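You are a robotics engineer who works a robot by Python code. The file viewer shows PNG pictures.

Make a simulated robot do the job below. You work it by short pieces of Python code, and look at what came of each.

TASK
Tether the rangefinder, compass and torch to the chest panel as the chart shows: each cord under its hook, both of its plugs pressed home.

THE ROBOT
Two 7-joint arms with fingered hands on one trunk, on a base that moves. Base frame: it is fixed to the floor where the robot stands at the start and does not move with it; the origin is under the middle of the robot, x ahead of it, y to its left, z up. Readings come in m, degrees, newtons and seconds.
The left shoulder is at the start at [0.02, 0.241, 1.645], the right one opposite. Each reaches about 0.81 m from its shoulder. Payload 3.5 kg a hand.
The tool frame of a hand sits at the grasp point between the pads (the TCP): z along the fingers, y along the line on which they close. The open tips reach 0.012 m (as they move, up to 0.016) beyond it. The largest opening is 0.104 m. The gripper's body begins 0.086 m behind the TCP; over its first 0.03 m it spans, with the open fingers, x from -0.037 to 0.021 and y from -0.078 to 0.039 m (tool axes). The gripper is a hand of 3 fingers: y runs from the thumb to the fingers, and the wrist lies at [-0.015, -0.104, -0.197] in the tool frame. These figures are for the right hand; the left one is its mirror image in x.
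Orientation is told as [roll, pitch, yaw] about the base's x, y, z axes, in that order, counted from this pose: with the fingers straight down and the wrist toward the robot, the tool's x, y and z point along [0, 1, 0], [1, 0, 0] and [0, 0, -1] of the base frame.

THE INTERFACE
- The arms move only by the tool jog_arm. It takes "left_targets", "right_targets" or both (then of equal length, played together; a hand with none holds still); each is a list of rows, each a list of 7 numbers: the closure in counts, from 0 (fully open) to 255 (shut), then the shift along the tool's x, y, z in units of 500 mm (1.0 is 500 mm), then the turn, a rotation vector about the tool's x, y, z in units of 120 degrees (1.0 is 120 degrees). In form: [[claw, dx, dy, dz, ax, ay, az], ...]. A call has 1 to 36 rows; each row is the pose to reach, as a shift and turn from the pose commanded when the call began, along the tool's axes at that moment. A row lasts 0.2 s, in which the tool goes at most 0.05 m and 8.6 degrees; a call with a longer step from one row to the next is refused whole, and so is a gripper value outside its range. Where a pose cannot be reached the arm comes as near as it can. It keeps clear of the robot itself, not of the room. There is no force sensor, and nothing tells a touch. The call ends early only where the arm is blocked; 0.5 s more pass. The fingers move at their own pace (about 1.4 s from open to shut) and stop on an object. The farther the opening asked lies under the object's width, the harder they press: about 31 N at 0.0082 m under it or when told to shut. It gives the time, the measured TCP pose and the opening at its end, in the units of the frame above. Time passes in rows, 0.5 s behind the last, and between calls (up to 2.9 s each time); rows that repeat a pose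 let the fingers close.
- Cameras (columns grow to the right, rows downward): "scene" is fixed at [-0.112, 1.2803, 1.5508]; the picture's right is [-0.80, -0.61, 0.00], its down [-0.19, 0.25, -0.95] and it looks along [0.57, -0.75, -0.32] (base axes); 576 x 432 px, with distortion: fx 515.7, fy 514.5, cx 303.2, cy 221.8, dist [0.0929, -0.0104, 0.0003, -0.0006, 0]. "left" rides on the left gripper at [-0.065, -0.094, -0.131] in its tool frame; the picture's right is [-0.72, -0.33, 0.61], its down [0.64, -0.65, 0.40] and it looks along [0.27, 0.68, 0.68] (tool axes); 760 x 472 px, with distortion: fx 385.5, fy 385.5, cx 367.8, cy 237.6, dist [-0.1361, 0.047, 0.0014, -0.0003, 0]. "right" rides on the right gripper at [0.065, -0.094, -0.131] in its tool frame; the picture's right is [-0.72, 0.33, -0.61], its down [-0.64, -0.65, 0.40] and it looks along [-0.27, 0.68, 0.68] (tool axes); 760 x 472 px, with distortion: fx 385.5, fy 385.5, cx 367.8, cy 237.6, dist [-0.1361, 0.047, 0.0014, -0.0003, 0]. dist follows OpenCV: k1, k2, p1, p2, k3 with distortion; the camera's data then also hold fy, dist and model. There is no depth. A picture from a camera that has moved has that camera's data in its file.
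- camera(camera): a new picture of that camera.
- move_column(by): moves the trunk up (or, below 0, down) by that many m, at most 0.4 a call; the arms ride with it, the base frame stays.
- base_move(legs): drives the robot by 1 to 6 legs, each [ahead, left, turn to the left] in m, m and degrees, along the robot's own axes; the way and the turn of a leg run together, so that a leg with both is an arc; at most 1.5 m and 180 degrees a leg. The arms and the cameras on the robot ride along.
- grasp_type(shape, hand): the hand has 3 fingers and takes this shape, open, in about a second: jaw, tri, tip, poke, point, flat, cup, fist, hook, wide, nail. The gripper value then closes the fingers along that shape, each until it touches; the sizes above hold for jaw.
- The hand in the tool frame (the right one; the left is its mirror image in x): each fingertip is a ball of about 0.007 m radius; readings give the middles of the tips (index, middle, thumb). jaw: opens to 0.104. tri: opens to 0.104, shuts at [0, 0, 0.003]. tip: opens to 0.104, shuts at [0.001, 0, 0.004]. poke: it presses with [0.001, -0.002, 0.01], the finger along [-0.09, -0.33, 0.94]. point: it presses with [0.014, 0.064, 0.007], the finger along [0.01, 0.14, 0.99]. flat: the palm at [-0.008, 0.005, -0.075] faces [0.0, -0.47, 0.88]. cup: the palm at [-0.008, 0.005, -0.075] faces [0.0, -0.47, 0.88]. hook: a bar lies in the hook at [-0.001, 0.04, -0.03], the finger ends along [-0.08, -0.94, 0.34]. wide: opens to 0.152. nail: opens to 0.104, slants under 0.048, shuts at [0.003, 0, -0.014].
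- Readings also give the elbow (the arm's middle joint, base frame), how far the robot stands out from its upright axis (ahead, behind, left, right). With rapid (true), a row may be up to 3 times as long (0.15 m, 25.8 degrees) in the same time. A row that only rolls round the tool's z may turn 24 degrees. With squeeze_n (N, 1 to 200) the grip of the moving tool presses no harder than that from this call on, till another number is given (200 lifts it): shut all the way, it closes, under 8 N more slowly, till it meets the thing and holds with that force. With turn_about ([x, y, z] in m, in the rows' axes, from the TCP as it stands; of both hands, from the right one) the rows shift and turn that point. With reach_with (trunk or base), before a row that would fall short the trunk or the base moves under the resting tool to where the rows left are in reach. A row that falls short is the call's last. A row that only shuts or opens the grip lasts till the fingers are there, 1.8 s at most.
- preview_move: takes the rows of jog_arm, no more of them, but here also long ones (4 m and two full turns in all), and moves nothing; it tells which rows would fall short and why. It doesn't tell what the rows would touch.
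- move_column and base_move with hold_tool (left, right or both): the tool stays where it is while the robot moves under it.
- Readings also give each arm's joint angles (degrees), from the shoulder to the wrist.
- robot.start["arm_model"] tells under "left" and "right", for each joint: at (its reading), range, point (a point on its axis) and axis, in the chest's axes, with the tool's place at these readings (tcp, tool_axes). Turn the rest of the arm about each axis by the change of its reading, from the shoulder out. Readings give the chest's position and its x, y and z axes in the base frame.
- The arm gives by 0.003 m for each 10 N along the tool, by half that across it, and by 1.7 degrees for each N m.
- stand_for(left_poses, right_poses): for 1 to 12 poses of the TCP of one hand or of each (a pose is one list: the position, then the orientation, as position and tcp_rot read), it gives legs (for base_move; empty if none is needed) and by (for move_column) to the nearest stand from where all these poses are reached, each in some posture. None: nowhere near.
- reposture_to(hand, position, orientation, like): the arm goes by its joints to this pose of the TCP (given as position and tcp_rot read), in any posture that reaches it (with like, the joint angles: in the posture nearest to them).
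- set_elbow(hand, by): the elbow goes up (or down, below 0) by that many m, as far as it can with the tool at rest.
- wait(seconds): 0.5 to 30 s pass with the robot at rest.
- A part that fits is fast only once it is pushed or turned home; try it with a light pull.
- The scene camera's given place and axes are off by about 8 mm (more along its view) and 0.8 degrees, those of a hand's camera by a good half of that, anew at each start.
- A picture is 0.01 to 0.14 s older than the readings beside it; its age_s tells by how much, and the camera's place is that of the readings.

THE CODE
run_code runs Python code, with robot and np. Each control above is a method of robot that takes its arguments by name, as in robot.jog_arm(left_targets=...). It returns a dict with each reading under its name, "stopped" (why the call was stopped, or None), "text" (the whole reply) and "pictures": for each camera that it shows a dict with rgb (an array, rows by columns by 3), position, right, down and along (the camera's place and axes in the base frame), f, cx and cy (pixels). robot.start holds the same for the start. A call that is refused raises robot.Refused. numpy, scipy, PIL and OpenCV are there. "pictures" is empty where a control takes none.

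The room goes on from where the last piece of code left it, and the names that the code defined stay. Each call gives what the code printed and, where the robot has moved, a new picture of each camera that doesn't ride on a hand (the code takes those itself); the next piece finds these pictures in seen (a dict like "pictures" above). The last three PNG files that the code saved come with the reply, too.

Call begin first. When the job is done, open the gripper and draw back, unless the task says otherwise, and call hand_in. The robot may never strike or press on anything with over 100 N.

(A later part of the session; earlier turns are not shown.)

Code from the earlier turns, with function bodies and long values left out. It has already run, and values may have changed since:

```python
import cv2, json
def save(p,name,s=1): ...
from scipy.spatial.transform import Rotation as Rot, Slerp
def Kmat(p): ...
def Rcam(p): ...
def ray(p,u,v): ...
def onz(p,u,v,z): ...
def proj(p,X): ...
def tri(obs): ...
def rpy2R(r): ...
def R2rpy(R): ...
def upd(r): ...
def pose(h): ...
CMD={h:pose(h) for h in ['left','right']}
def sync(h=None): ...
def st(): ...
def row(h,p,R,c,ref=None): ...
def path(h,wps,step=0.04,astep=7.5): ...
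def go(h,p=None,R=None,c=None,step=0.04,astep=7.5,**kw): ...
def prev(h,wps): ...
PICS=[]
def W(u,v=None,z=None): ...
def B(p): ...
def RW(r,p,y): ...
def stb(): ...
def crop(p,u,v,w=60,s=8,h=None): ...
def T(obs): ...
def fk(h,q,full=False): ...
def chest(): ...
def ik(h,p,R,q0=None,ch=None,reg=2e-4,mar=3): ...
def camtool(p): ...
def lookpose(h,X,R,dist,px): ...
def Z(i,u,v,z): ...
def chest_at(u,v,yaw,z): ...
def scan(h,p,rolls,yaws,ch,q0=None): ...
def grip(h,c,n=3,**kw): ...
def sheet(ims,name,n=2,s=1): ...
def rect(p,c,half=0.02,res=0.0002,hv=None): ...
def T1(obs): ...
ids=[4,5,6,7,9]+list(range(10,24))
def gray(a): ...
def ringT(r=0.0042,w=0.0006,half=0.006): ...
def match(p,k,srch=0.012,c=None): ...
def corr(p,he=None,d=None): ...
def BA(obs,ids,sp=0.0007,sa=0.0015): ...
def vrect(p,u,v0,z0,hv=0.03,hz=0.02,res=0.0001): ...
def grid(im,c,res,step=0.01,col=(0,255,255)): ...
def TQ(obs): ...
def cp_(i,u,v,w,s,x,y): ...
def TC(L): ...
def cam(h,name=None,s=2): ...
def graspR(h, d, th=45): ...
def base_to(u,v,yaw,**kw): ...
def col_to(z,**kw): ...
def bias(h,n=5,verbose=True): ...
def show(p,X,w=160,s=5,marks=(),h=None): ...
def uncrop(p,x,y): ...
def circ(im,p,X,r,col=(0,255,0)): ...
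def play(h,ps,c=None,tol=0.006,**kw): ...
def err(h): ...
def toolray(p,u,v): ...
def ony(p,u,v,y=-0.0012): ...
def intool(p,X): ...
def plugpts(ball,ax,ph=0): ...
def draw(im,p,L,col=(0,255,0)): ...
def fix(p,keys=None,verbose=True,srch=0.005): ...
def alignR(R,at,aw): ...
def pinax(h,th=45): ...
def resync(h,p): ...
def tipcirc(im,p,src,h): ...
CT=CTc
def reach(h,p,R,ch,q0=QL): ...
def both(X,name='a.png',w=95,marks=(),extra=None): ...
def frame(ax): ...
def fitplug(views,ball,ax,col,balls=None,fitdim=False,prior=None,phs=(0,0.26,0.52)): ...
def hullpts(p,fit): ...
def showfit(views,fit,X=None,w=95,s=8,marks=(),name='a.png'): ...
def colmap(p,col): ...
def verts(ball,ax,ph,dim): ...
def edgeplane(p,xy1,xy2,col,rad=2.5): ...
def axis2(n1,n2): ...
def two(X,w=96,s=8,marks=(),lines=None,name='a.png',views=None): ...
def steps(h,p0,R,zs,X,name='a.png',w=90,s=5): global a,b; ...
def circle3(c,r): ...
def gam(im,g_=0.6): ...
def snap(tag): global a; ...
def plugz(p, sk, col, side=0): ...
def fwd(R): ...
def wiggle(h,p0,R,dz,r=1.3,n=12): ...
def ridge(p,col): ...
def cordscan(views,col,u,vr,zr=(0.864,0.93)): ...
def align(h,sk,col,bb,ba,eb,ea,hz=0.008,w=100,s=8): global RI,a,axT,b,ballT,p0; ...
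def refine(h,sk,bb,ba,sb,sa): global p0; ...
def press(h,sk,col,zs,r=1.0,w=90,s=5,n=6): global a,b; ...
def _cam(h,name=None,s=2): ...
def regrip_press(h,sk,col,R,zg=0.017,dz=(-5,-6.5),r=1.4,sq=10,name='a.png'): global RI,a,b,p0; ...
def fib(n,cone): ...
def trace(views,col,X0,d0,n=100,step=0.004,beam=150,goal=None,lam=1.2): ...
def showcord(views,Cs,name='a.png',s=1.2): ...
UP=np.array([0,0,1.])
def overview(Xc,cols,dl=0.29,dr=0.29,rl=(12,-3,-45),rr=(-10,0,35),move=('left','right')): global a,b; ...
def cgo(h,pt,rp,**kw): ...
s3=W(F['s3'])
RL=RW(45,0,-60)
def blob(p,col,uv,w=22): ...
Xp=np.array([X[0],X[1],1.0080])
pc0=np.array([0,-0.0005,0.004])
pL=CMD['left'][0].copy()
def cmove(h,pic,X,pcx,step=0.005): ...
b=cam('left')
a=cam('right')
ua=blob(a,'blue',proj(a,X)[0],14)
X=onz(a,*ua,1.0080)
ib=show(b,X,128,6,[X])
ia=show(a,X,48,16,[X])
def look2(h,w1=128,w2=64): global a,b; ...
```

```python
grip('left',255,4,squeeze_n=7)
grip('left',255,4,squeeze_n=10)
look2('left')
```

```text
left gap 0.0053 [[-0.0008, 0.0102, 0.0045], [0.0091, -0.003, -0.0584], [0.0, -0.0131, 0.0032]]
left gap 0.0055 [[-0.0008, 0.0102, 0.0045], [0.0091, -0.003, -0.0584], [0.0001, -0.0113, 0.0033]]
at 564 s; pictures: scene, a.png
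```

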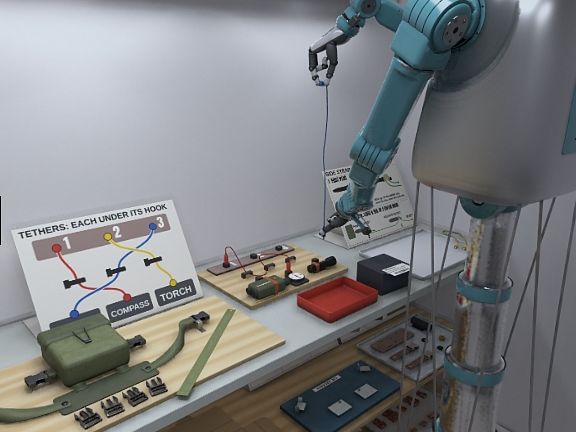

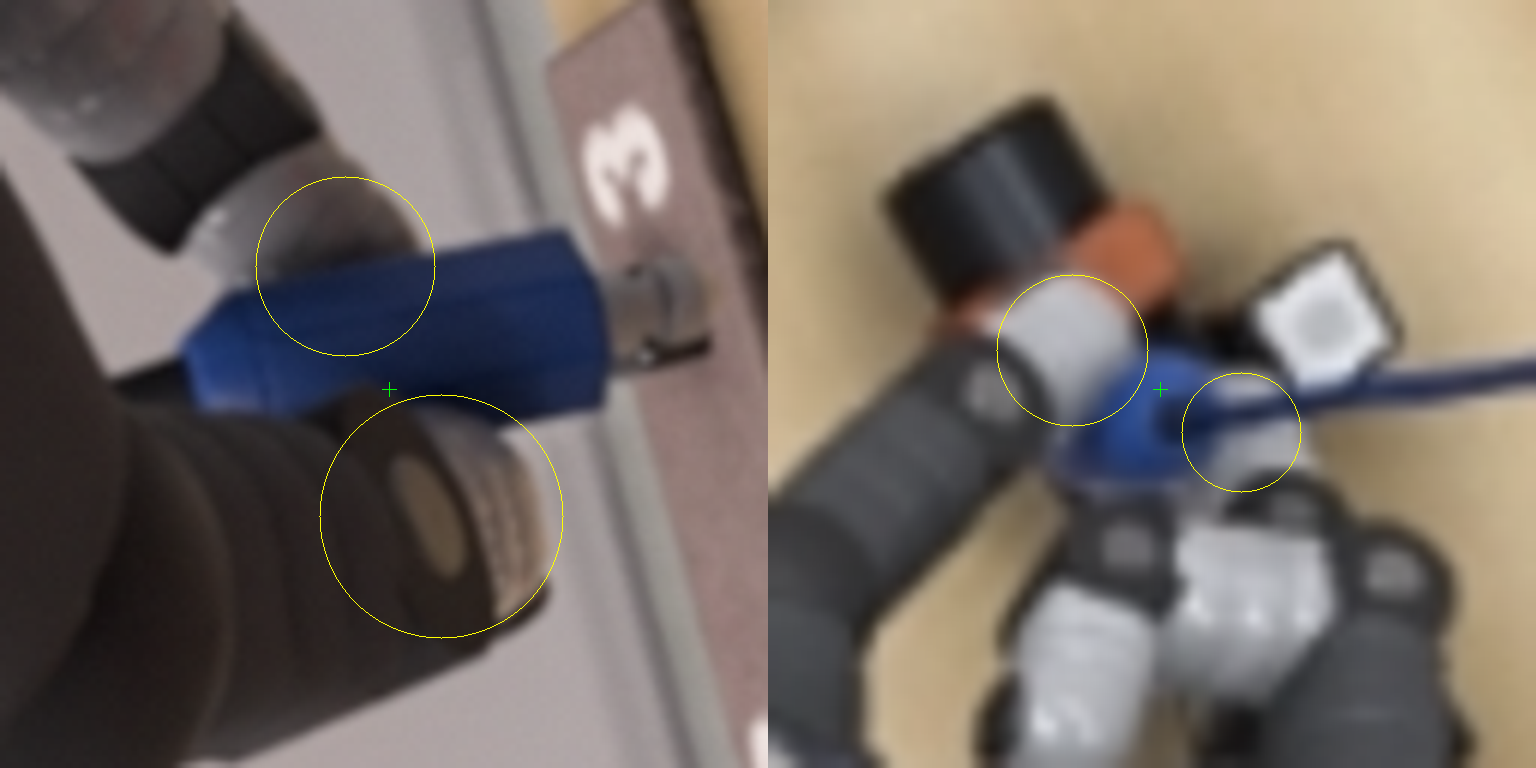

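```python
go('right',W(0.76,0.10,1.40),RW(0,0,30),step=0.015)
go('left',W(0.72,0.20,1.14),RL,step=0.015)
go('right',W(0.77,0.0,1.24),RW(0,0,35),step=0.015)
r_=col_to(1.21,hold_tool='both');print(r_['text'][:300])
stb()
for rp,dist,px in [((-22,-18,55),0.27,(210,150)),((-22,-18,60),0.27,(210,150)),((-15,-15,65),0.27,(230,150)),((-15,-15,70),0.26,(280,150))]:
    R=RW(*rp);p=lookpose('right',s3,R,dist,px);q,e1,e2,pts=ik('right',p,R);c=p+R@CT['right'][0]
    print(rp,B(p).round(3),'cam',B(c).round(3),'wrist',B(pts[5]).round(3),'elb',B(pts[3]).round(3),round(e1,4),q.round(0))
```

```text
time: 578.5
left_position: [0.7445, 0.0574, 1.1402]
left_tcp_rot: [45.1, 0.0, -71.0]
left_finger_gap: 0.0
left_shape: tip
left_fingertips: [[-0.0052, -0.0056, 0.0011], [0.0097, -0.0022, -0.059], [0.0054, 0.0025, 0.001]]
left_joint angles: [72.9, 21.4, -46.3, 123.2, 30.1, -105.0, -7.8]
left_elbow: [0
left B [0.7199 0.1984 1.1402] [ 45.1   0.  -60. ] gap 0.0 tip q [72.9, 21.4, -46.3, 123.2, 30.1, -105.0, -7.8] elb [0.554 0.441 1.111]
right B [0.7716 0.0026 1.2401] [ 0.   0.1 34.9] gap 0.0086 tip q [106.3, 18.8, -56.9, 67.1, 78.6, -90.1, 7.1] elb [ 0.511 -0.206  1.275]
t 578.5 base [0.1954 0.1395] -5.1 chest [0.2355 0.135  1.2135] [0.9535, -0.2758, -0.1218] [-0.304, 0.45] [0.636, 0.24, 0.402, 0.393]
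(-22, -18, 55) [0.933 0.04  0.97 ] cam [0.775 0.007 1.031] wrist [ 0.793 -0.054  1.117] elb [ 0.524 -0.13   1.129] 0.0 [ 78.   4. -58.  35.  76. -35. -50.]
(-22, -18, 60) [0.944 0.041 0.97 ] cam [ 0.79  -0.006  1.031] wrist [ 0.807 -0.065  1.116] elb [ 0.532 -0.085  1.161] 0.0039 [ 84.  -5. -47.  12.  89. -38. -79.]
(-15, -15, 65) [0.962 0.041 0.958] cam [ 0.824 -0.024  1.038] wrist [ 0.807 -0.072  1.114] elb [ 0.532 -0.089  1.16 ] 0.0322 [ 84.  -4. -48.  11.  92. -42. -81.]
(-15, -15, 70) [0.956 0.047 0.93 ] cam [ 0.824 -0.03   1.01 ] wrist [ 0.803 -0.072  1.089] elb [ 0.529 -0.088  1.148] 0.0376 [ 81.  -4. -48.  11.  94. -43. -88.]
at 579 s; pictures: scene
```

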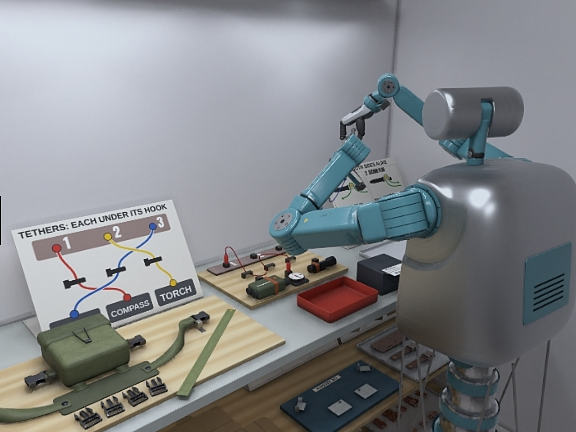

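```python
b=cam('left');a=cam('right');sc=cam('scene')
save(np.hstack([b['rgb'],a['rgb']]),'a.png');save(np.array(crop(sc,340,200,220,4)[0]),'b.png')
```

```text
at 582 s; pictures: a.png, b.png
```

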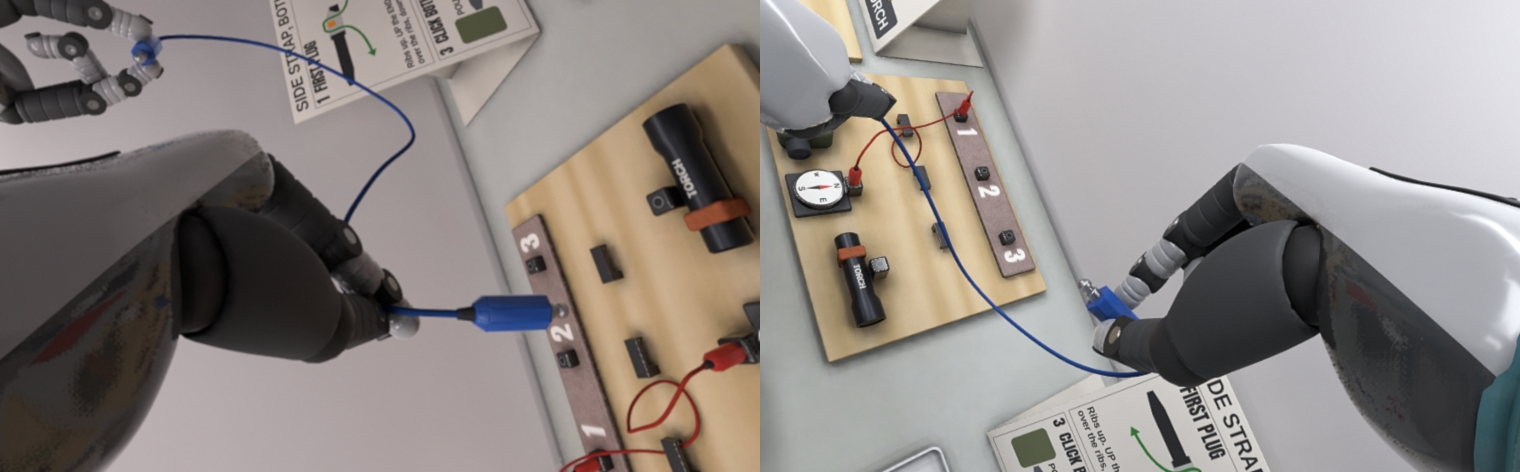

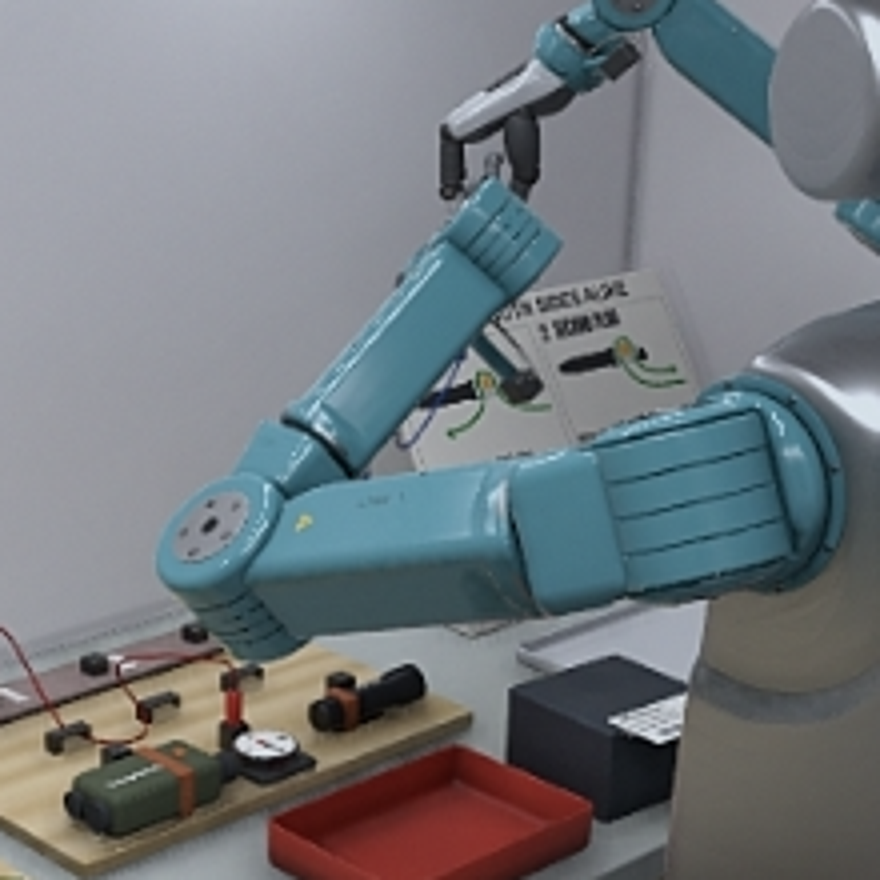

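```python
print('last good right grip',ballT,axT, ballT-axT*0.021)
r_=col_to(1.55,hold_tool='both')
go('right',W(0.72,0.12,1.40),RW(0,0,28),step=0.015)
go('left',W(0.70,0.18,1.08),RL,step=0.015)
go('right',W(0.69,0.215,1.465),RW(0,0,25),step=0.012)
grip('left',170,4,squeeze_n=4)
go('left',W(0.70,0.18,1.07)-fwd(RL)*0.07,RL,step=0.01)
go('left',W(0.63,0.15,1.03),RL,step=0.015,c=185)
upd(robot.wait(seconds=6))
b=cam('left');a=cam('right');stb();both(W(0.70,0.18,1.013))
```

```text
last good right grip [ 0.0172 -0.006   0.0219] [ 0.722  -0.0889  0.6861] [ 0.002  -0.0042  0.0075]
left gap 0.0358 [[0.0008, 0.0246, 0.0036], [0.0097, -0.004, -0.0474], [-0.0007, -0.0261, 0.0028]]
left B [0.6297 0.1503 1.0305] [ 45.    0.  -60.3] gap 0.0294 tip q [20.4, 14.7, -69.0, 81.7, -31.0, -49.5, 18.2] elb [0.351 0.42  1.268]
right B [0.6895 0.2144 1.4644] [ 0.  -0.4 25. ] gap 0.009 tip q [93.2, -3.0, -70.9, 74.2, 61.0, -82.5, 44.4] elb [ 0.493 -0.086  1.57 ]
t 609.4 base [0.1954 0.1395] -5.1 chest [0.1917 0.1399 1.5469] [0.9606, -0.2778, -0.0027] [-0.641, 0.113] [0.536, 0.24, 0.363, 0.298]
at 609 s; pictures: scene, a.png
```

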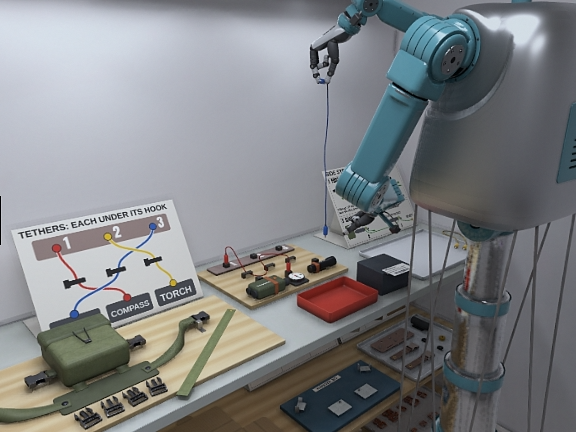

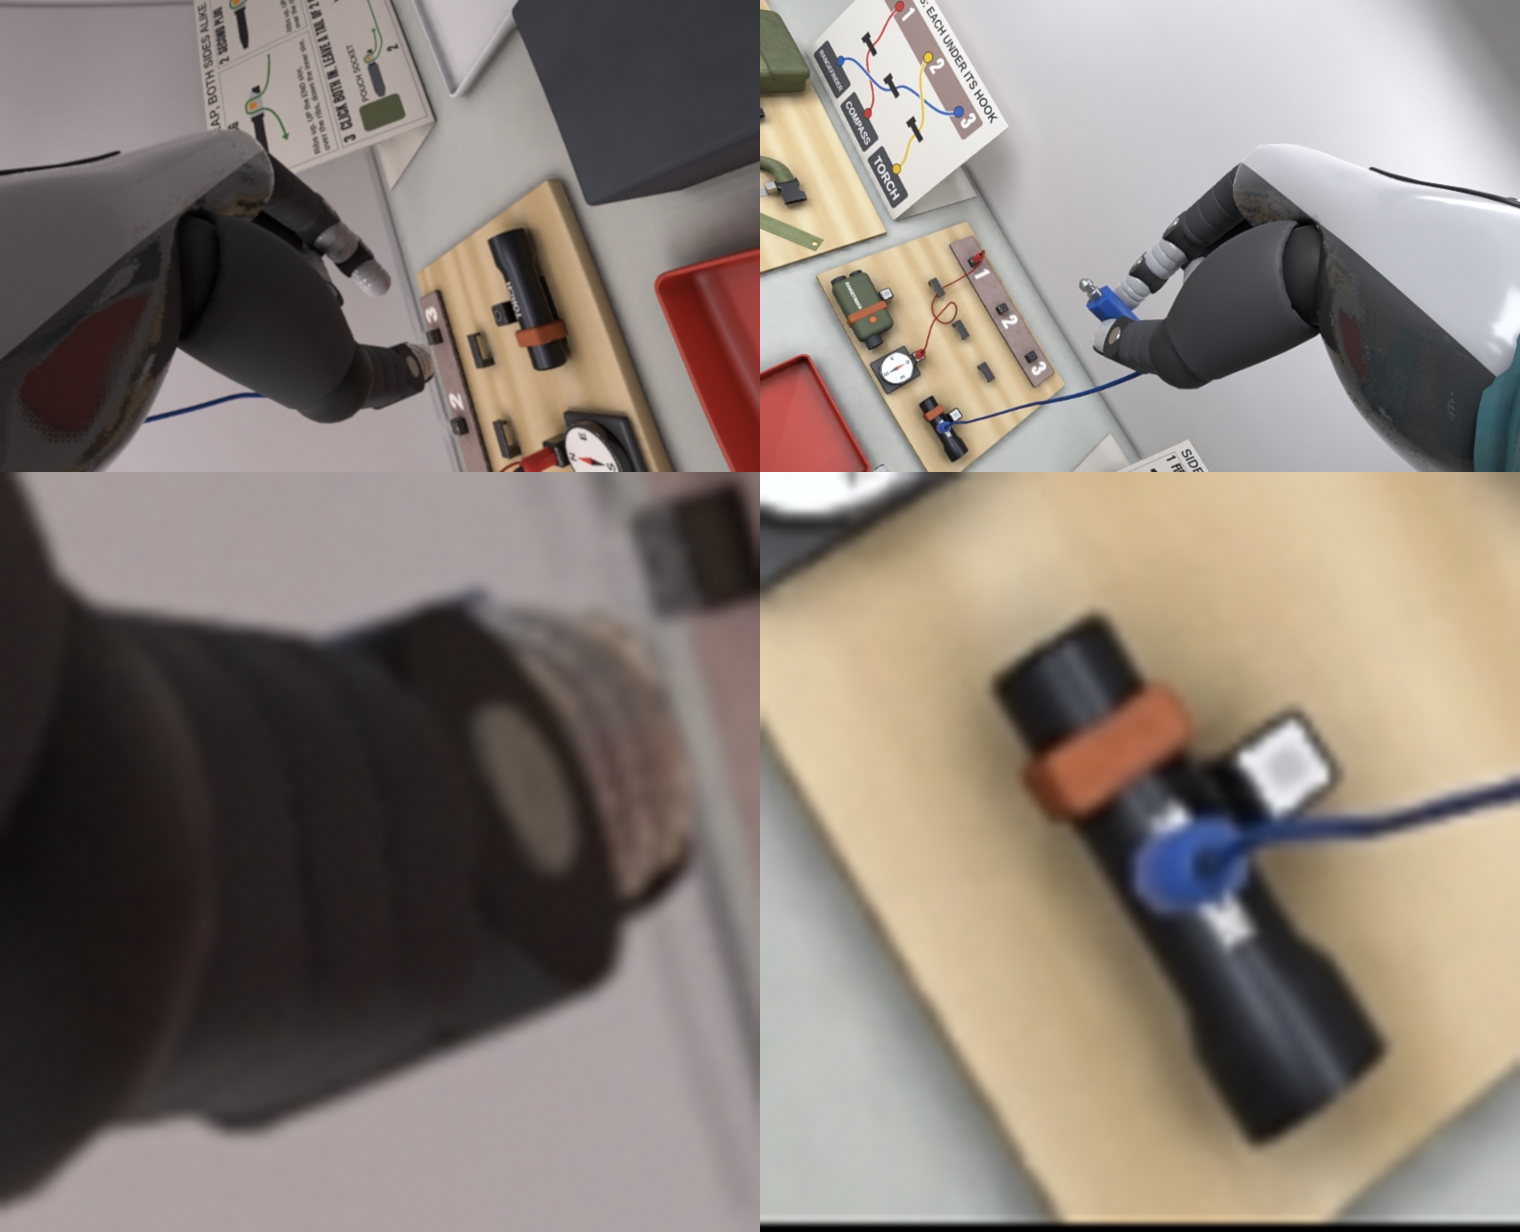

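```python
zc=1.0130
def hangpos(col,Xg,z):
    return onz(a,*blob(a,col,proj(a,Xg)[0],14),z)
X=hangpos('blue',W(0.70,0.18,zc),zc);print(B(X))
cmove('left',b,X-fwd(RL)*0.02,pc0,0.012)
b=cam('left');a=cam('right');X=hangpos('blue',X,zc);print(B(X),intool(b,X))
cmove('left',b,X,pc0,0.005)
grip('left',210,4)
def look3(col,z):
    global a,b,X
    b=cam('left');a=cam('right');X=hangpos(col,X,z);t=intool(b,X);print(B(X),t,'out',(t[0]+t[2])*0.707,'down',(t[2]-t[0])*0.707)
    ib=show(b,X,128,6,[X]);ia=show(a,X,48,16,[X]);tipcirc(ia,a,b,'left');tipcirc(ib,b,b,'left');save(np.hstack([ib,ia]),'a.png')
look3('blue',zc)
```

```text
[0.7034 0.1751 1.013 ]
[0.7034 0.1752 1.013 ] [0.0146 0.0004 0.018 ]
left gap 0.0197 [[-0.0005, 0.0173, 0.0036], [0.0084, -0.0041, -0.047], [0.0005, -0.0173, 0.0022]]
[0.7029 0.1786 1.013 ] [ 0.0008 -0.0038  0.0033] out 0.0028723178502982425 down 0.0017997281794760252
at 615 s; pictures: scene, a.png
```

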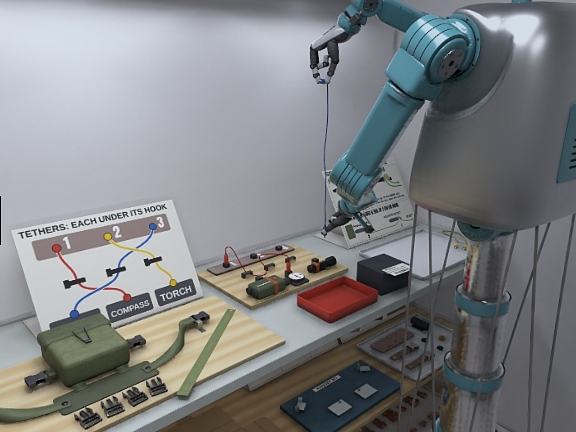

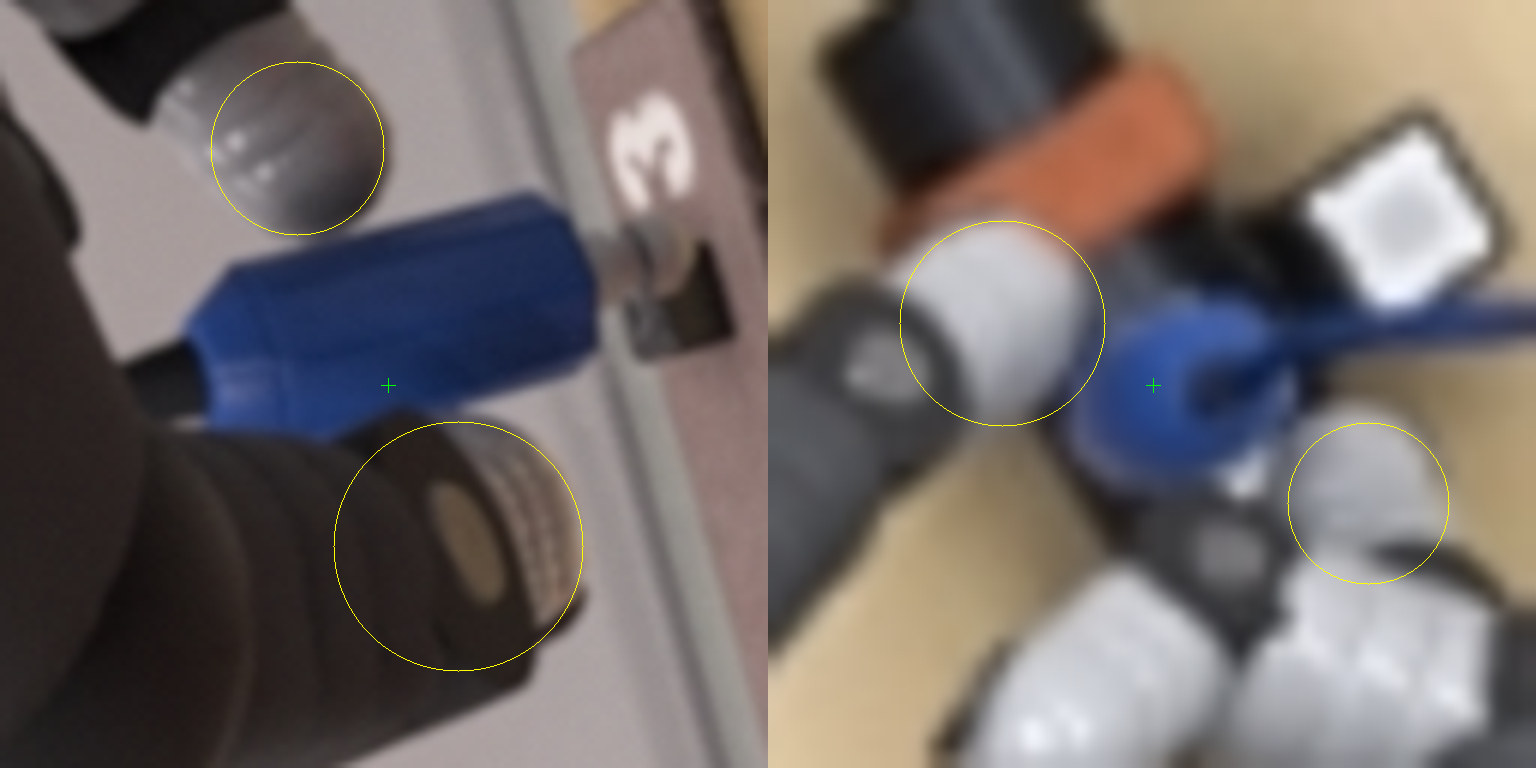

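```python
grip('left',255,6,squeeze_n=4)
look3('blue',zc)
```

```text
left gap 0.0002 [[-0.0009, 0.0056, 0.0041], [0.0084, -0.0041, -0.047], [0.0002, -0.0068, 0.0034]]
[0.7137 0.1842 1.013 ] [ 0.0094 -0.0033  0.0119] out 0.015038977336829011 down 0.0017997281794760276
at 618 s; pictures: scene, a.png
```

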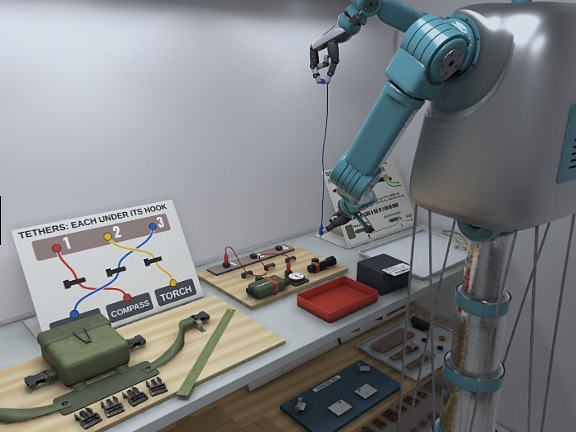

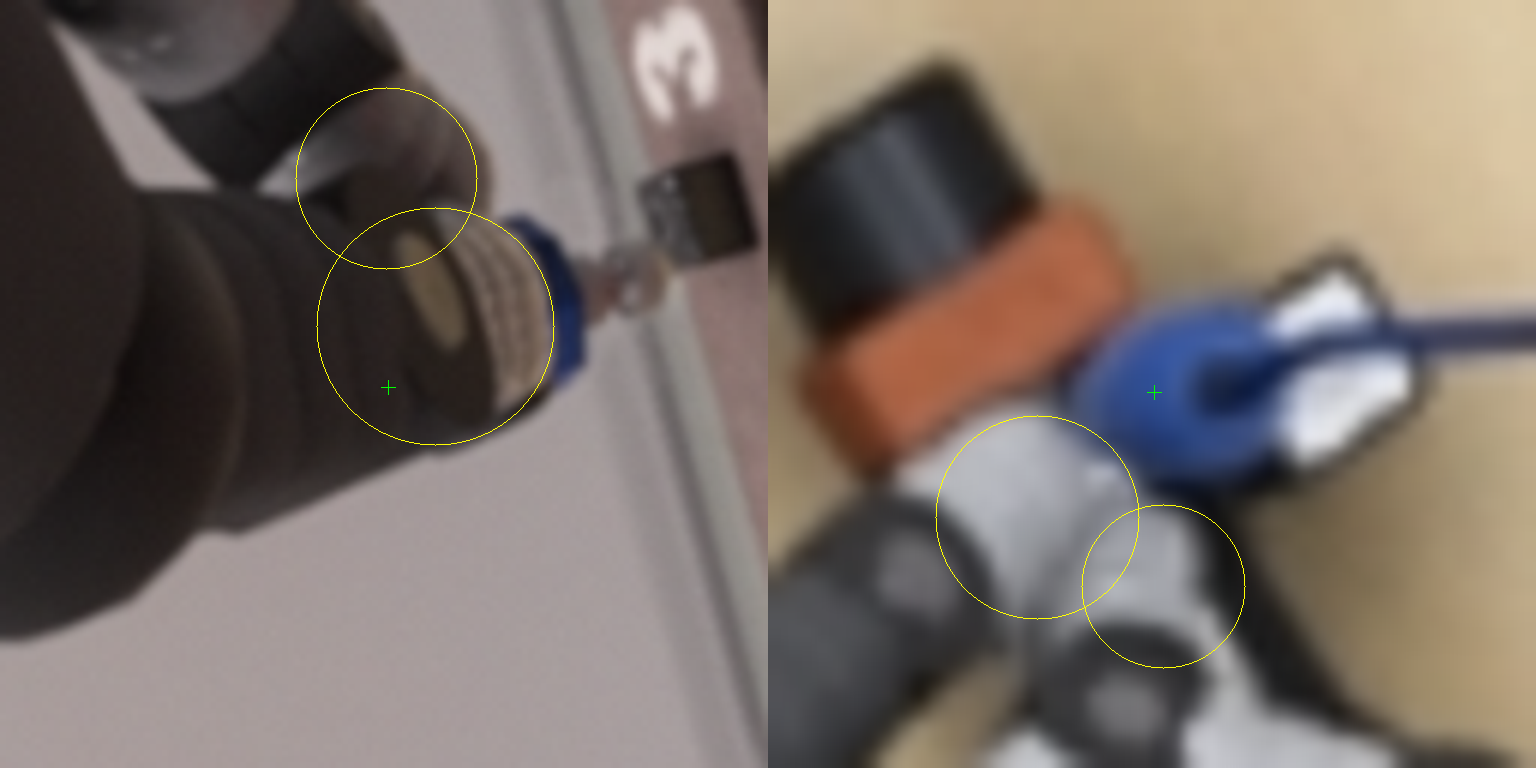

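```python
def facets(p,X,col,R,zr=(-0.008,0.007)):
    dv=p['position']-X;dv[2]=0;dv/=np.linalg.norm(dv);e=np.cross(UP,dv);e*=np.sign(e@R[:,1])
    ss=np.arange(-0.012,0.012,0.00005);zz=np.arange(0.024,-0.028,-0.00005)
    P_=X+ss[None,:,None]*e+zz[:,None,None]*UP+dv*0.003
    uv=proj(p,P_.reshape(-1,3)).reshape(len(zz),len(ss),2).astype('f4')
    im=cv2.remap(p['rgb'],uv[...,0],uv[...,1],cv2.INTER_CUBIC).astype(float)
    im=np.clip((im/110)**1.2*255,0,255).astype('u1')
    ang=np.degrees(np.arctan2(-dv@R[:,1],-dv@fwd(R)))
    return im,ang
pL=CMD['left'][0].copy()
grip('left',195,4)
upd(robot.wait(seconds=5))
look3('blue',zc)
ims=[facets(b,X,'blue',RL)[0]];print(facets(b,X,'blue',RL)[1])
ids=sorted(k for k in PICS)[-30:];print([(k,PICS[k].get('cam',PICS[k].get('name'))) for k in ids][-4:],b.keys())
save(np.hstack(ims),'b.png')
```

```text
left gap 0.0234 [[0.0004, 0.0186, 0.0045], [0.0084, -0.0041, -0.047], [-0.0004, -0.0198, 0.0028]]
[0.706  0.1812 1.013 ] [ 0.0035 -0.0045  0.0061] out 0.006774494678421836 down 0.001799728179476025
30.494206179347643
Traceback (most recent call last):
  File "code128", line 15, in <module>
    ids=sorted(k for k in PICS)[-30:];print([(k,PICS[k].get('cam',PICS[k].get('name'))) for k in ids][-4:],b.keys())
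        ~~~~~~^^^^^^^^^^^^^^^^^
TypeError: '<' not supported between instances of 'dict' and 'dict'
at 627 s; pictures: scene, a.png
```

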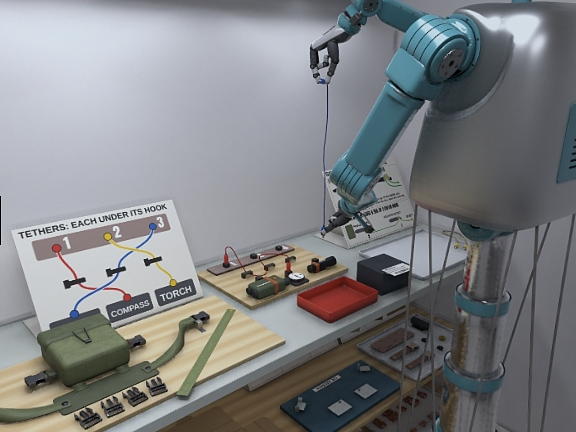

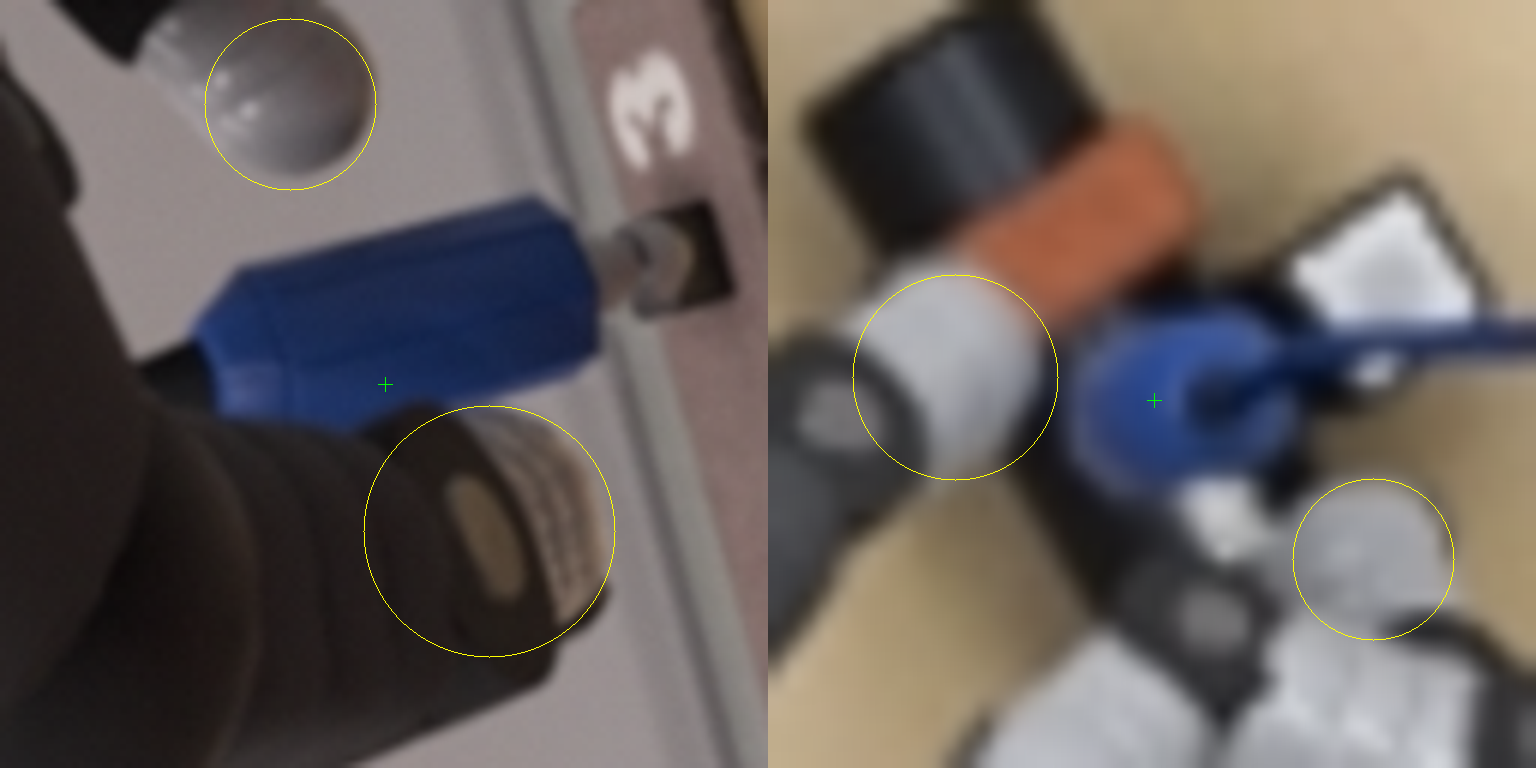

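```python
def facets(p,X,col,R):
    dv=p['position']-X;dv[2]=0;dv/=np.linalg.norm(dv);e=np.cross(UP,dv);e*=np.sign(e@R[:,1])
    ss=np.arange(-0.012,0.012,0.00005);zz=np.arange(0.022,-0.026,-0.00005)
    P_=X+ss[None,:,None]*e+zz[:,None,None]*UP+dv*0.003
    uv=proj(p,P_.reshape(-1,3)).reshape(len(zz),len(ss),2).astype('f4')
    im=cv2.remap(p['rgb'],uv[...,0],uv[...,1],cv2.INTER_CUBIC).astype(float)
    g=im[...,{'blue':2,'red':0,'yellow':0}[col]];c0=g[380:560,170:330];lo,hi=np.percentile(c0,[1,99]);g=np.clip((g-lo+8)/(hi-lo+16),0,1)*255
    ang=np.degrees(np.arctan2(-dv@R[:,1],-dv@fwd(R)))
    return np.hstack([np.clip(im*1.5,0,255),np.dstack([g]*3)]).astype('u1'),ang
Xb=X+RL[:,1]*0.003
im,ang=facets(b,Xb,'blue',RL);print(ang);save(im,'b.png')
```

```text
31.427024248764127
at 627 s; pictures: b.png
```

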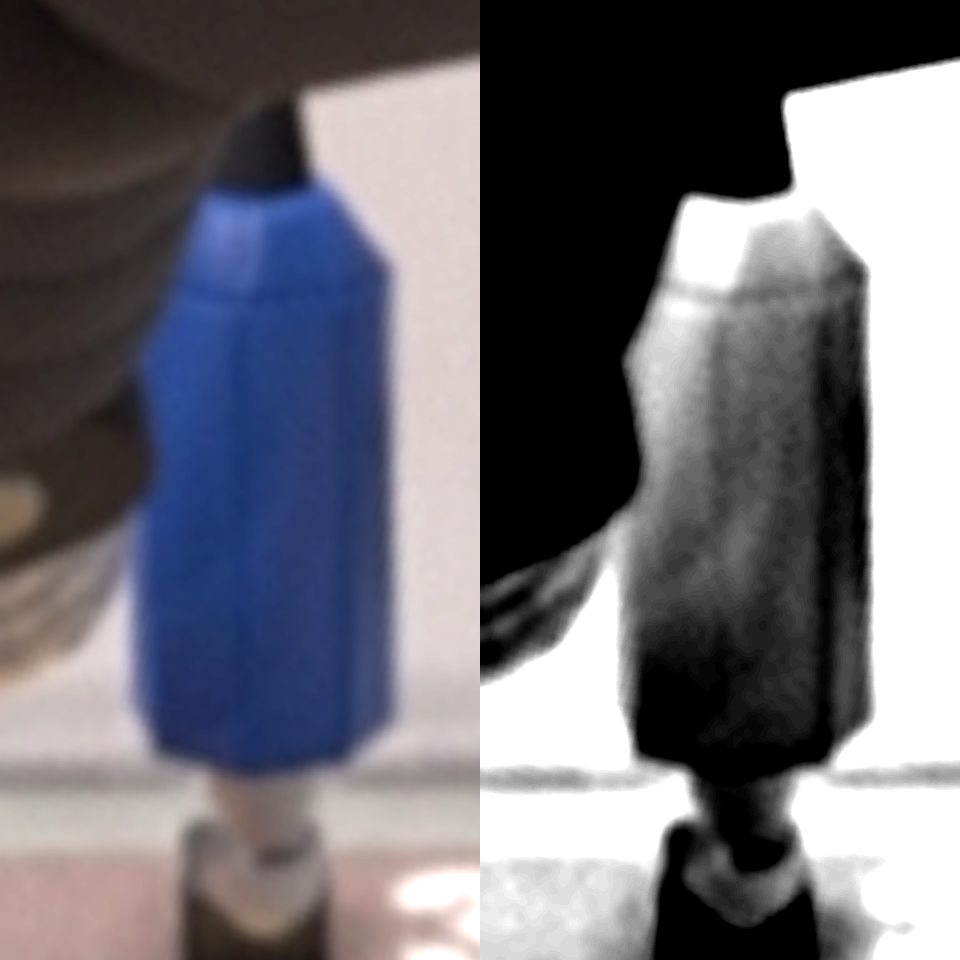

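```python
def spin(h,Xc,deg,step=0.01):
    p_,R_=CMD[h];wps=[]
    for t in np.linspace(0,deg,int(abs(deg)//4)+2)[1:]:
        Rz=Rot.from_euler('z',t,degrees=True).as_matrix();c=np.array([Xc[0],Xc[1],p_[2]]);wps.append((c+Rz@(p_-c),Rz@R_))
    return play(h,path(h,wps,step,4.5))
go('left',CMD['left'][0]-fwd(RL)*0.02,RL,step=0.006)
spin('right',X,17)
upd(robot.wait(seconds=5))
b=cam('left');a=cam('right');X=hangpos('blue',X,zc);print(B(X),intool(b,X))
cmove('left',b,X,np.array([0,-0.0035,0.004])-np.array([1,0,1])*0.0005,0.005)
upd(robot.wait(seconds=1))
look3('blue',zc)
im,ang=facets(b,X+RL[:,1]*0.003,'blue',RL);print(ang);save(im,'b.png')
```

```text
[0.7057 0.1767 1.013 ] [ 0.0147 -0.0004  0.0197]
[0.7057 0.1767 1.013 ] [-0.0003 -0.0039  0.0027] out 0.0016775978785123328 down 0.0020996828760553254
33.03605786258042
at 637 s; pictures: scene, a.png, b.png
```

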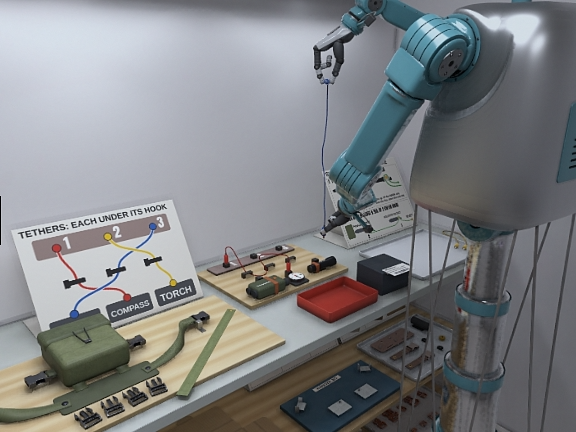

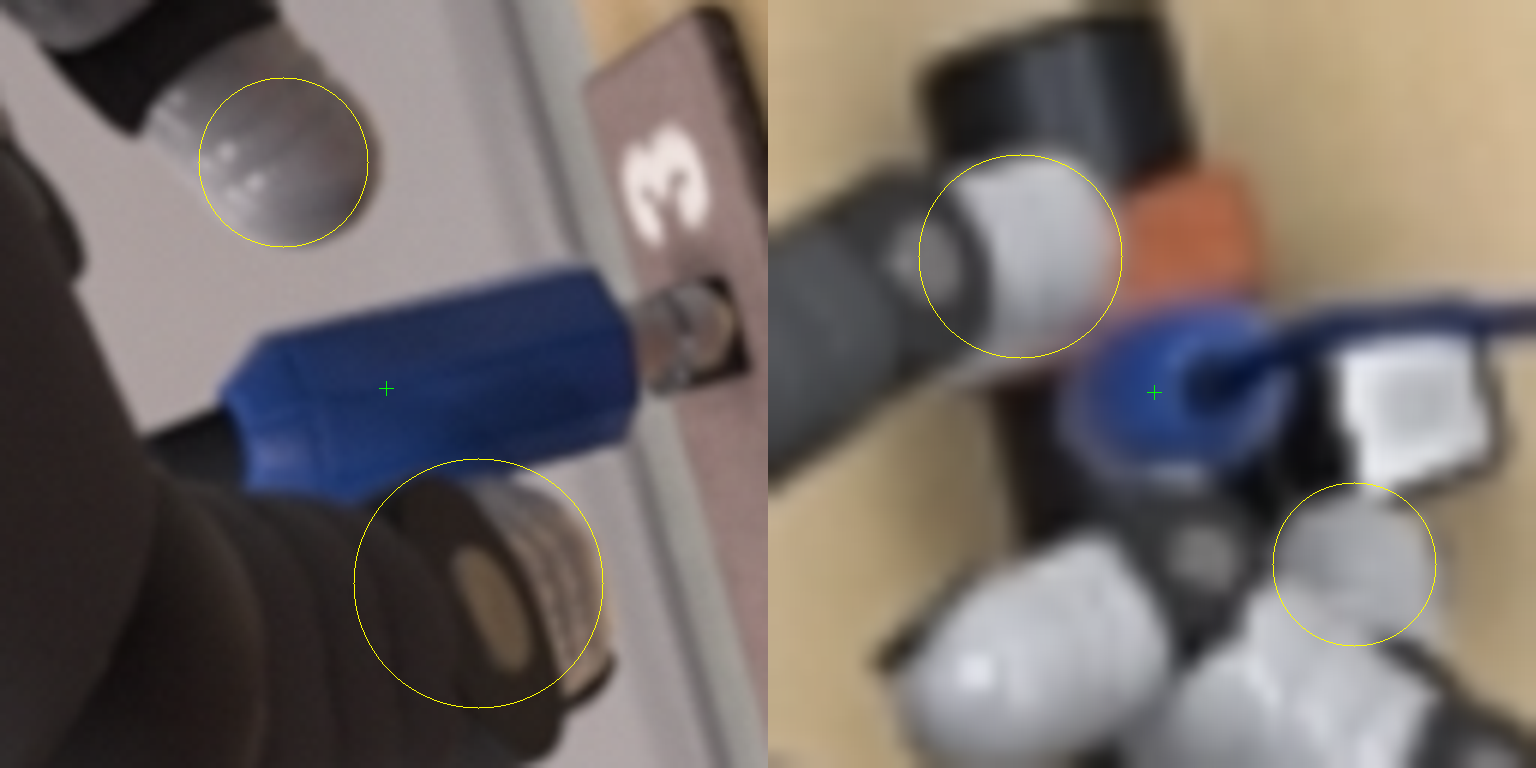

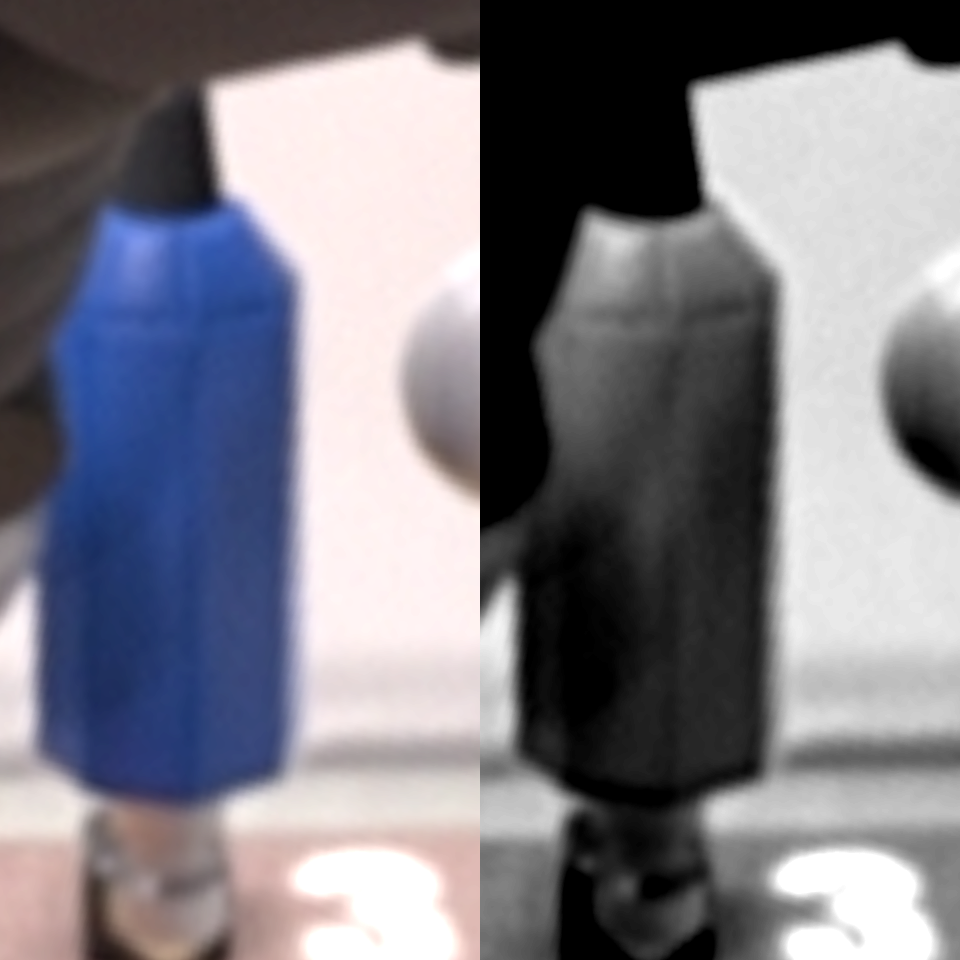

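```python
go('left',CMD['left'][0]+RL@np.array([0,-0.0028,0])+fwd(RL)*0.0003+[0,0,-0.001],RL,step=0.003)
grip('left',215,3)
grip('left',255,6,squeeze_n=4)
look3('blue',zc)
```

```text
left gap 0.0163 [[0.0005, 0.0152, 0.0038], [0.0084, -0.0041, -0.047], [0.0, -0.0168, 0.0032]]
left gap 0.0079 [[-0.0011, 0.0118, 0.004], [0.009, -0.0024, -0.0538], [-0.0003, -0.012, 0.0036]]
[0.7059 0.1753 1.013 ] [-0.0003  0.001   0.0018] out 0.0010276766886915846 down 0.001499773482896724
at 641 s; pictures: scene, a.png
```

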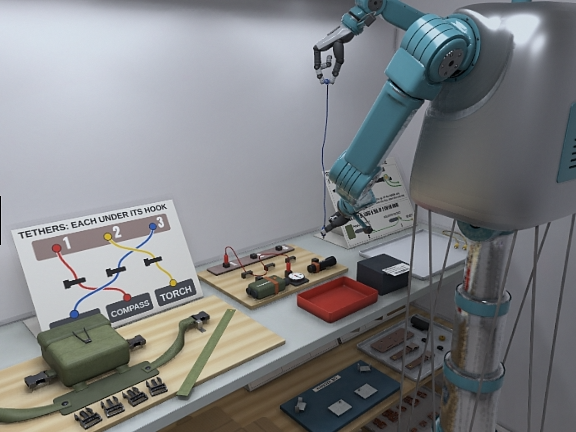

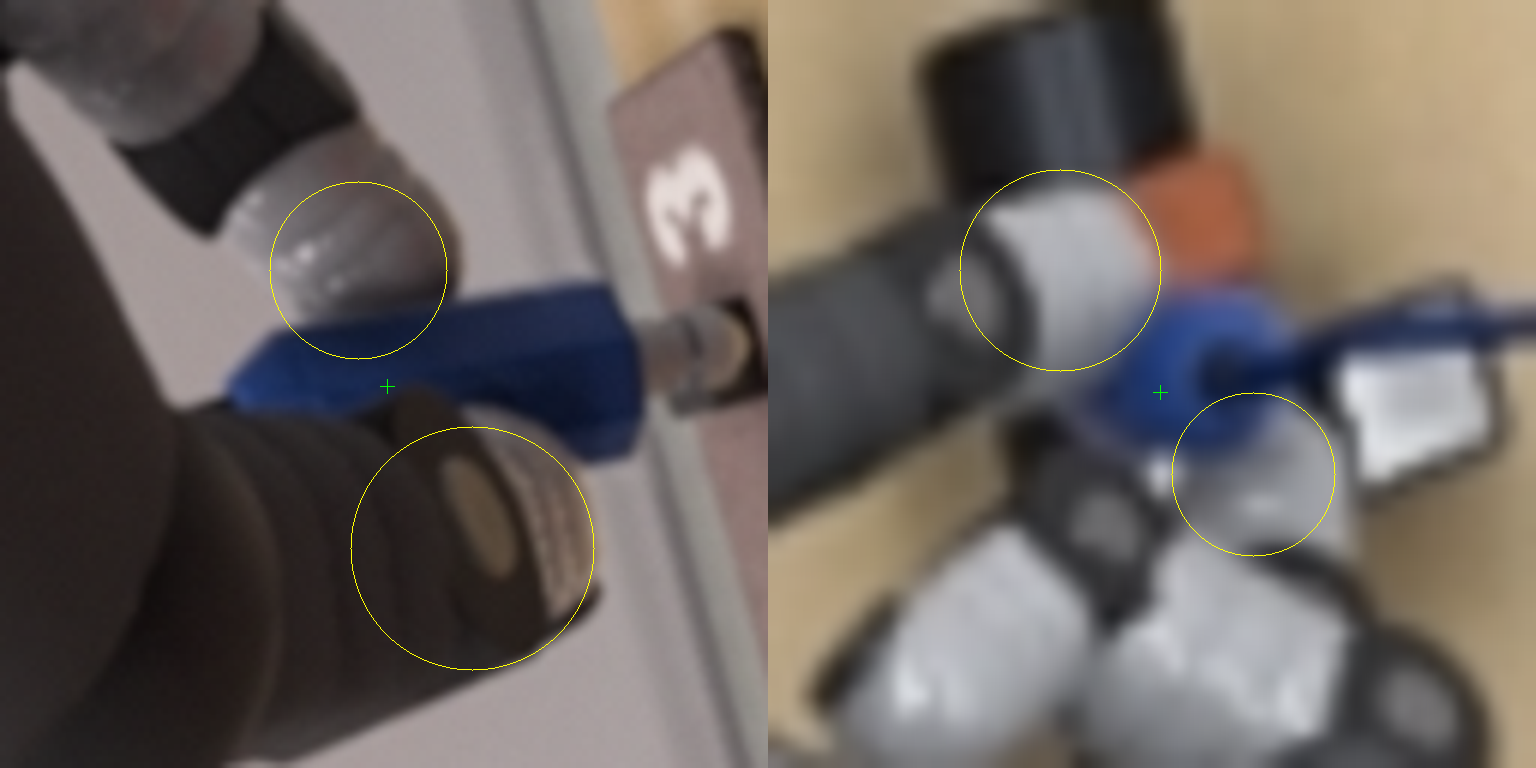

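```python
b0=cam('left')
grip('left',255,3,squeeze_n=8);b1=cam('left')
r_=upd(robot.wait(seconds=10));print(r_['left_finger_gap'],r_['left_fingertips']);b2=cam('left')
sheet([crop(p,392,312,128,4)[0] for p in (b0,b1,b2)],'a.png',3)
```

```text
left gap 0.0077 [[-0.0014, 0.0105, 0.0038], [0.0092, -0.0029, -0.0574], [-0.0011, -0.0118, 0.003]]
0.0068 [[-0.0014, 0.0105, 0.0038], [0.0076, -0.0039, -0.0598], [0.0004, -0.0127, 0.0032]]
at 652 s; pictures: scene, a.png
```

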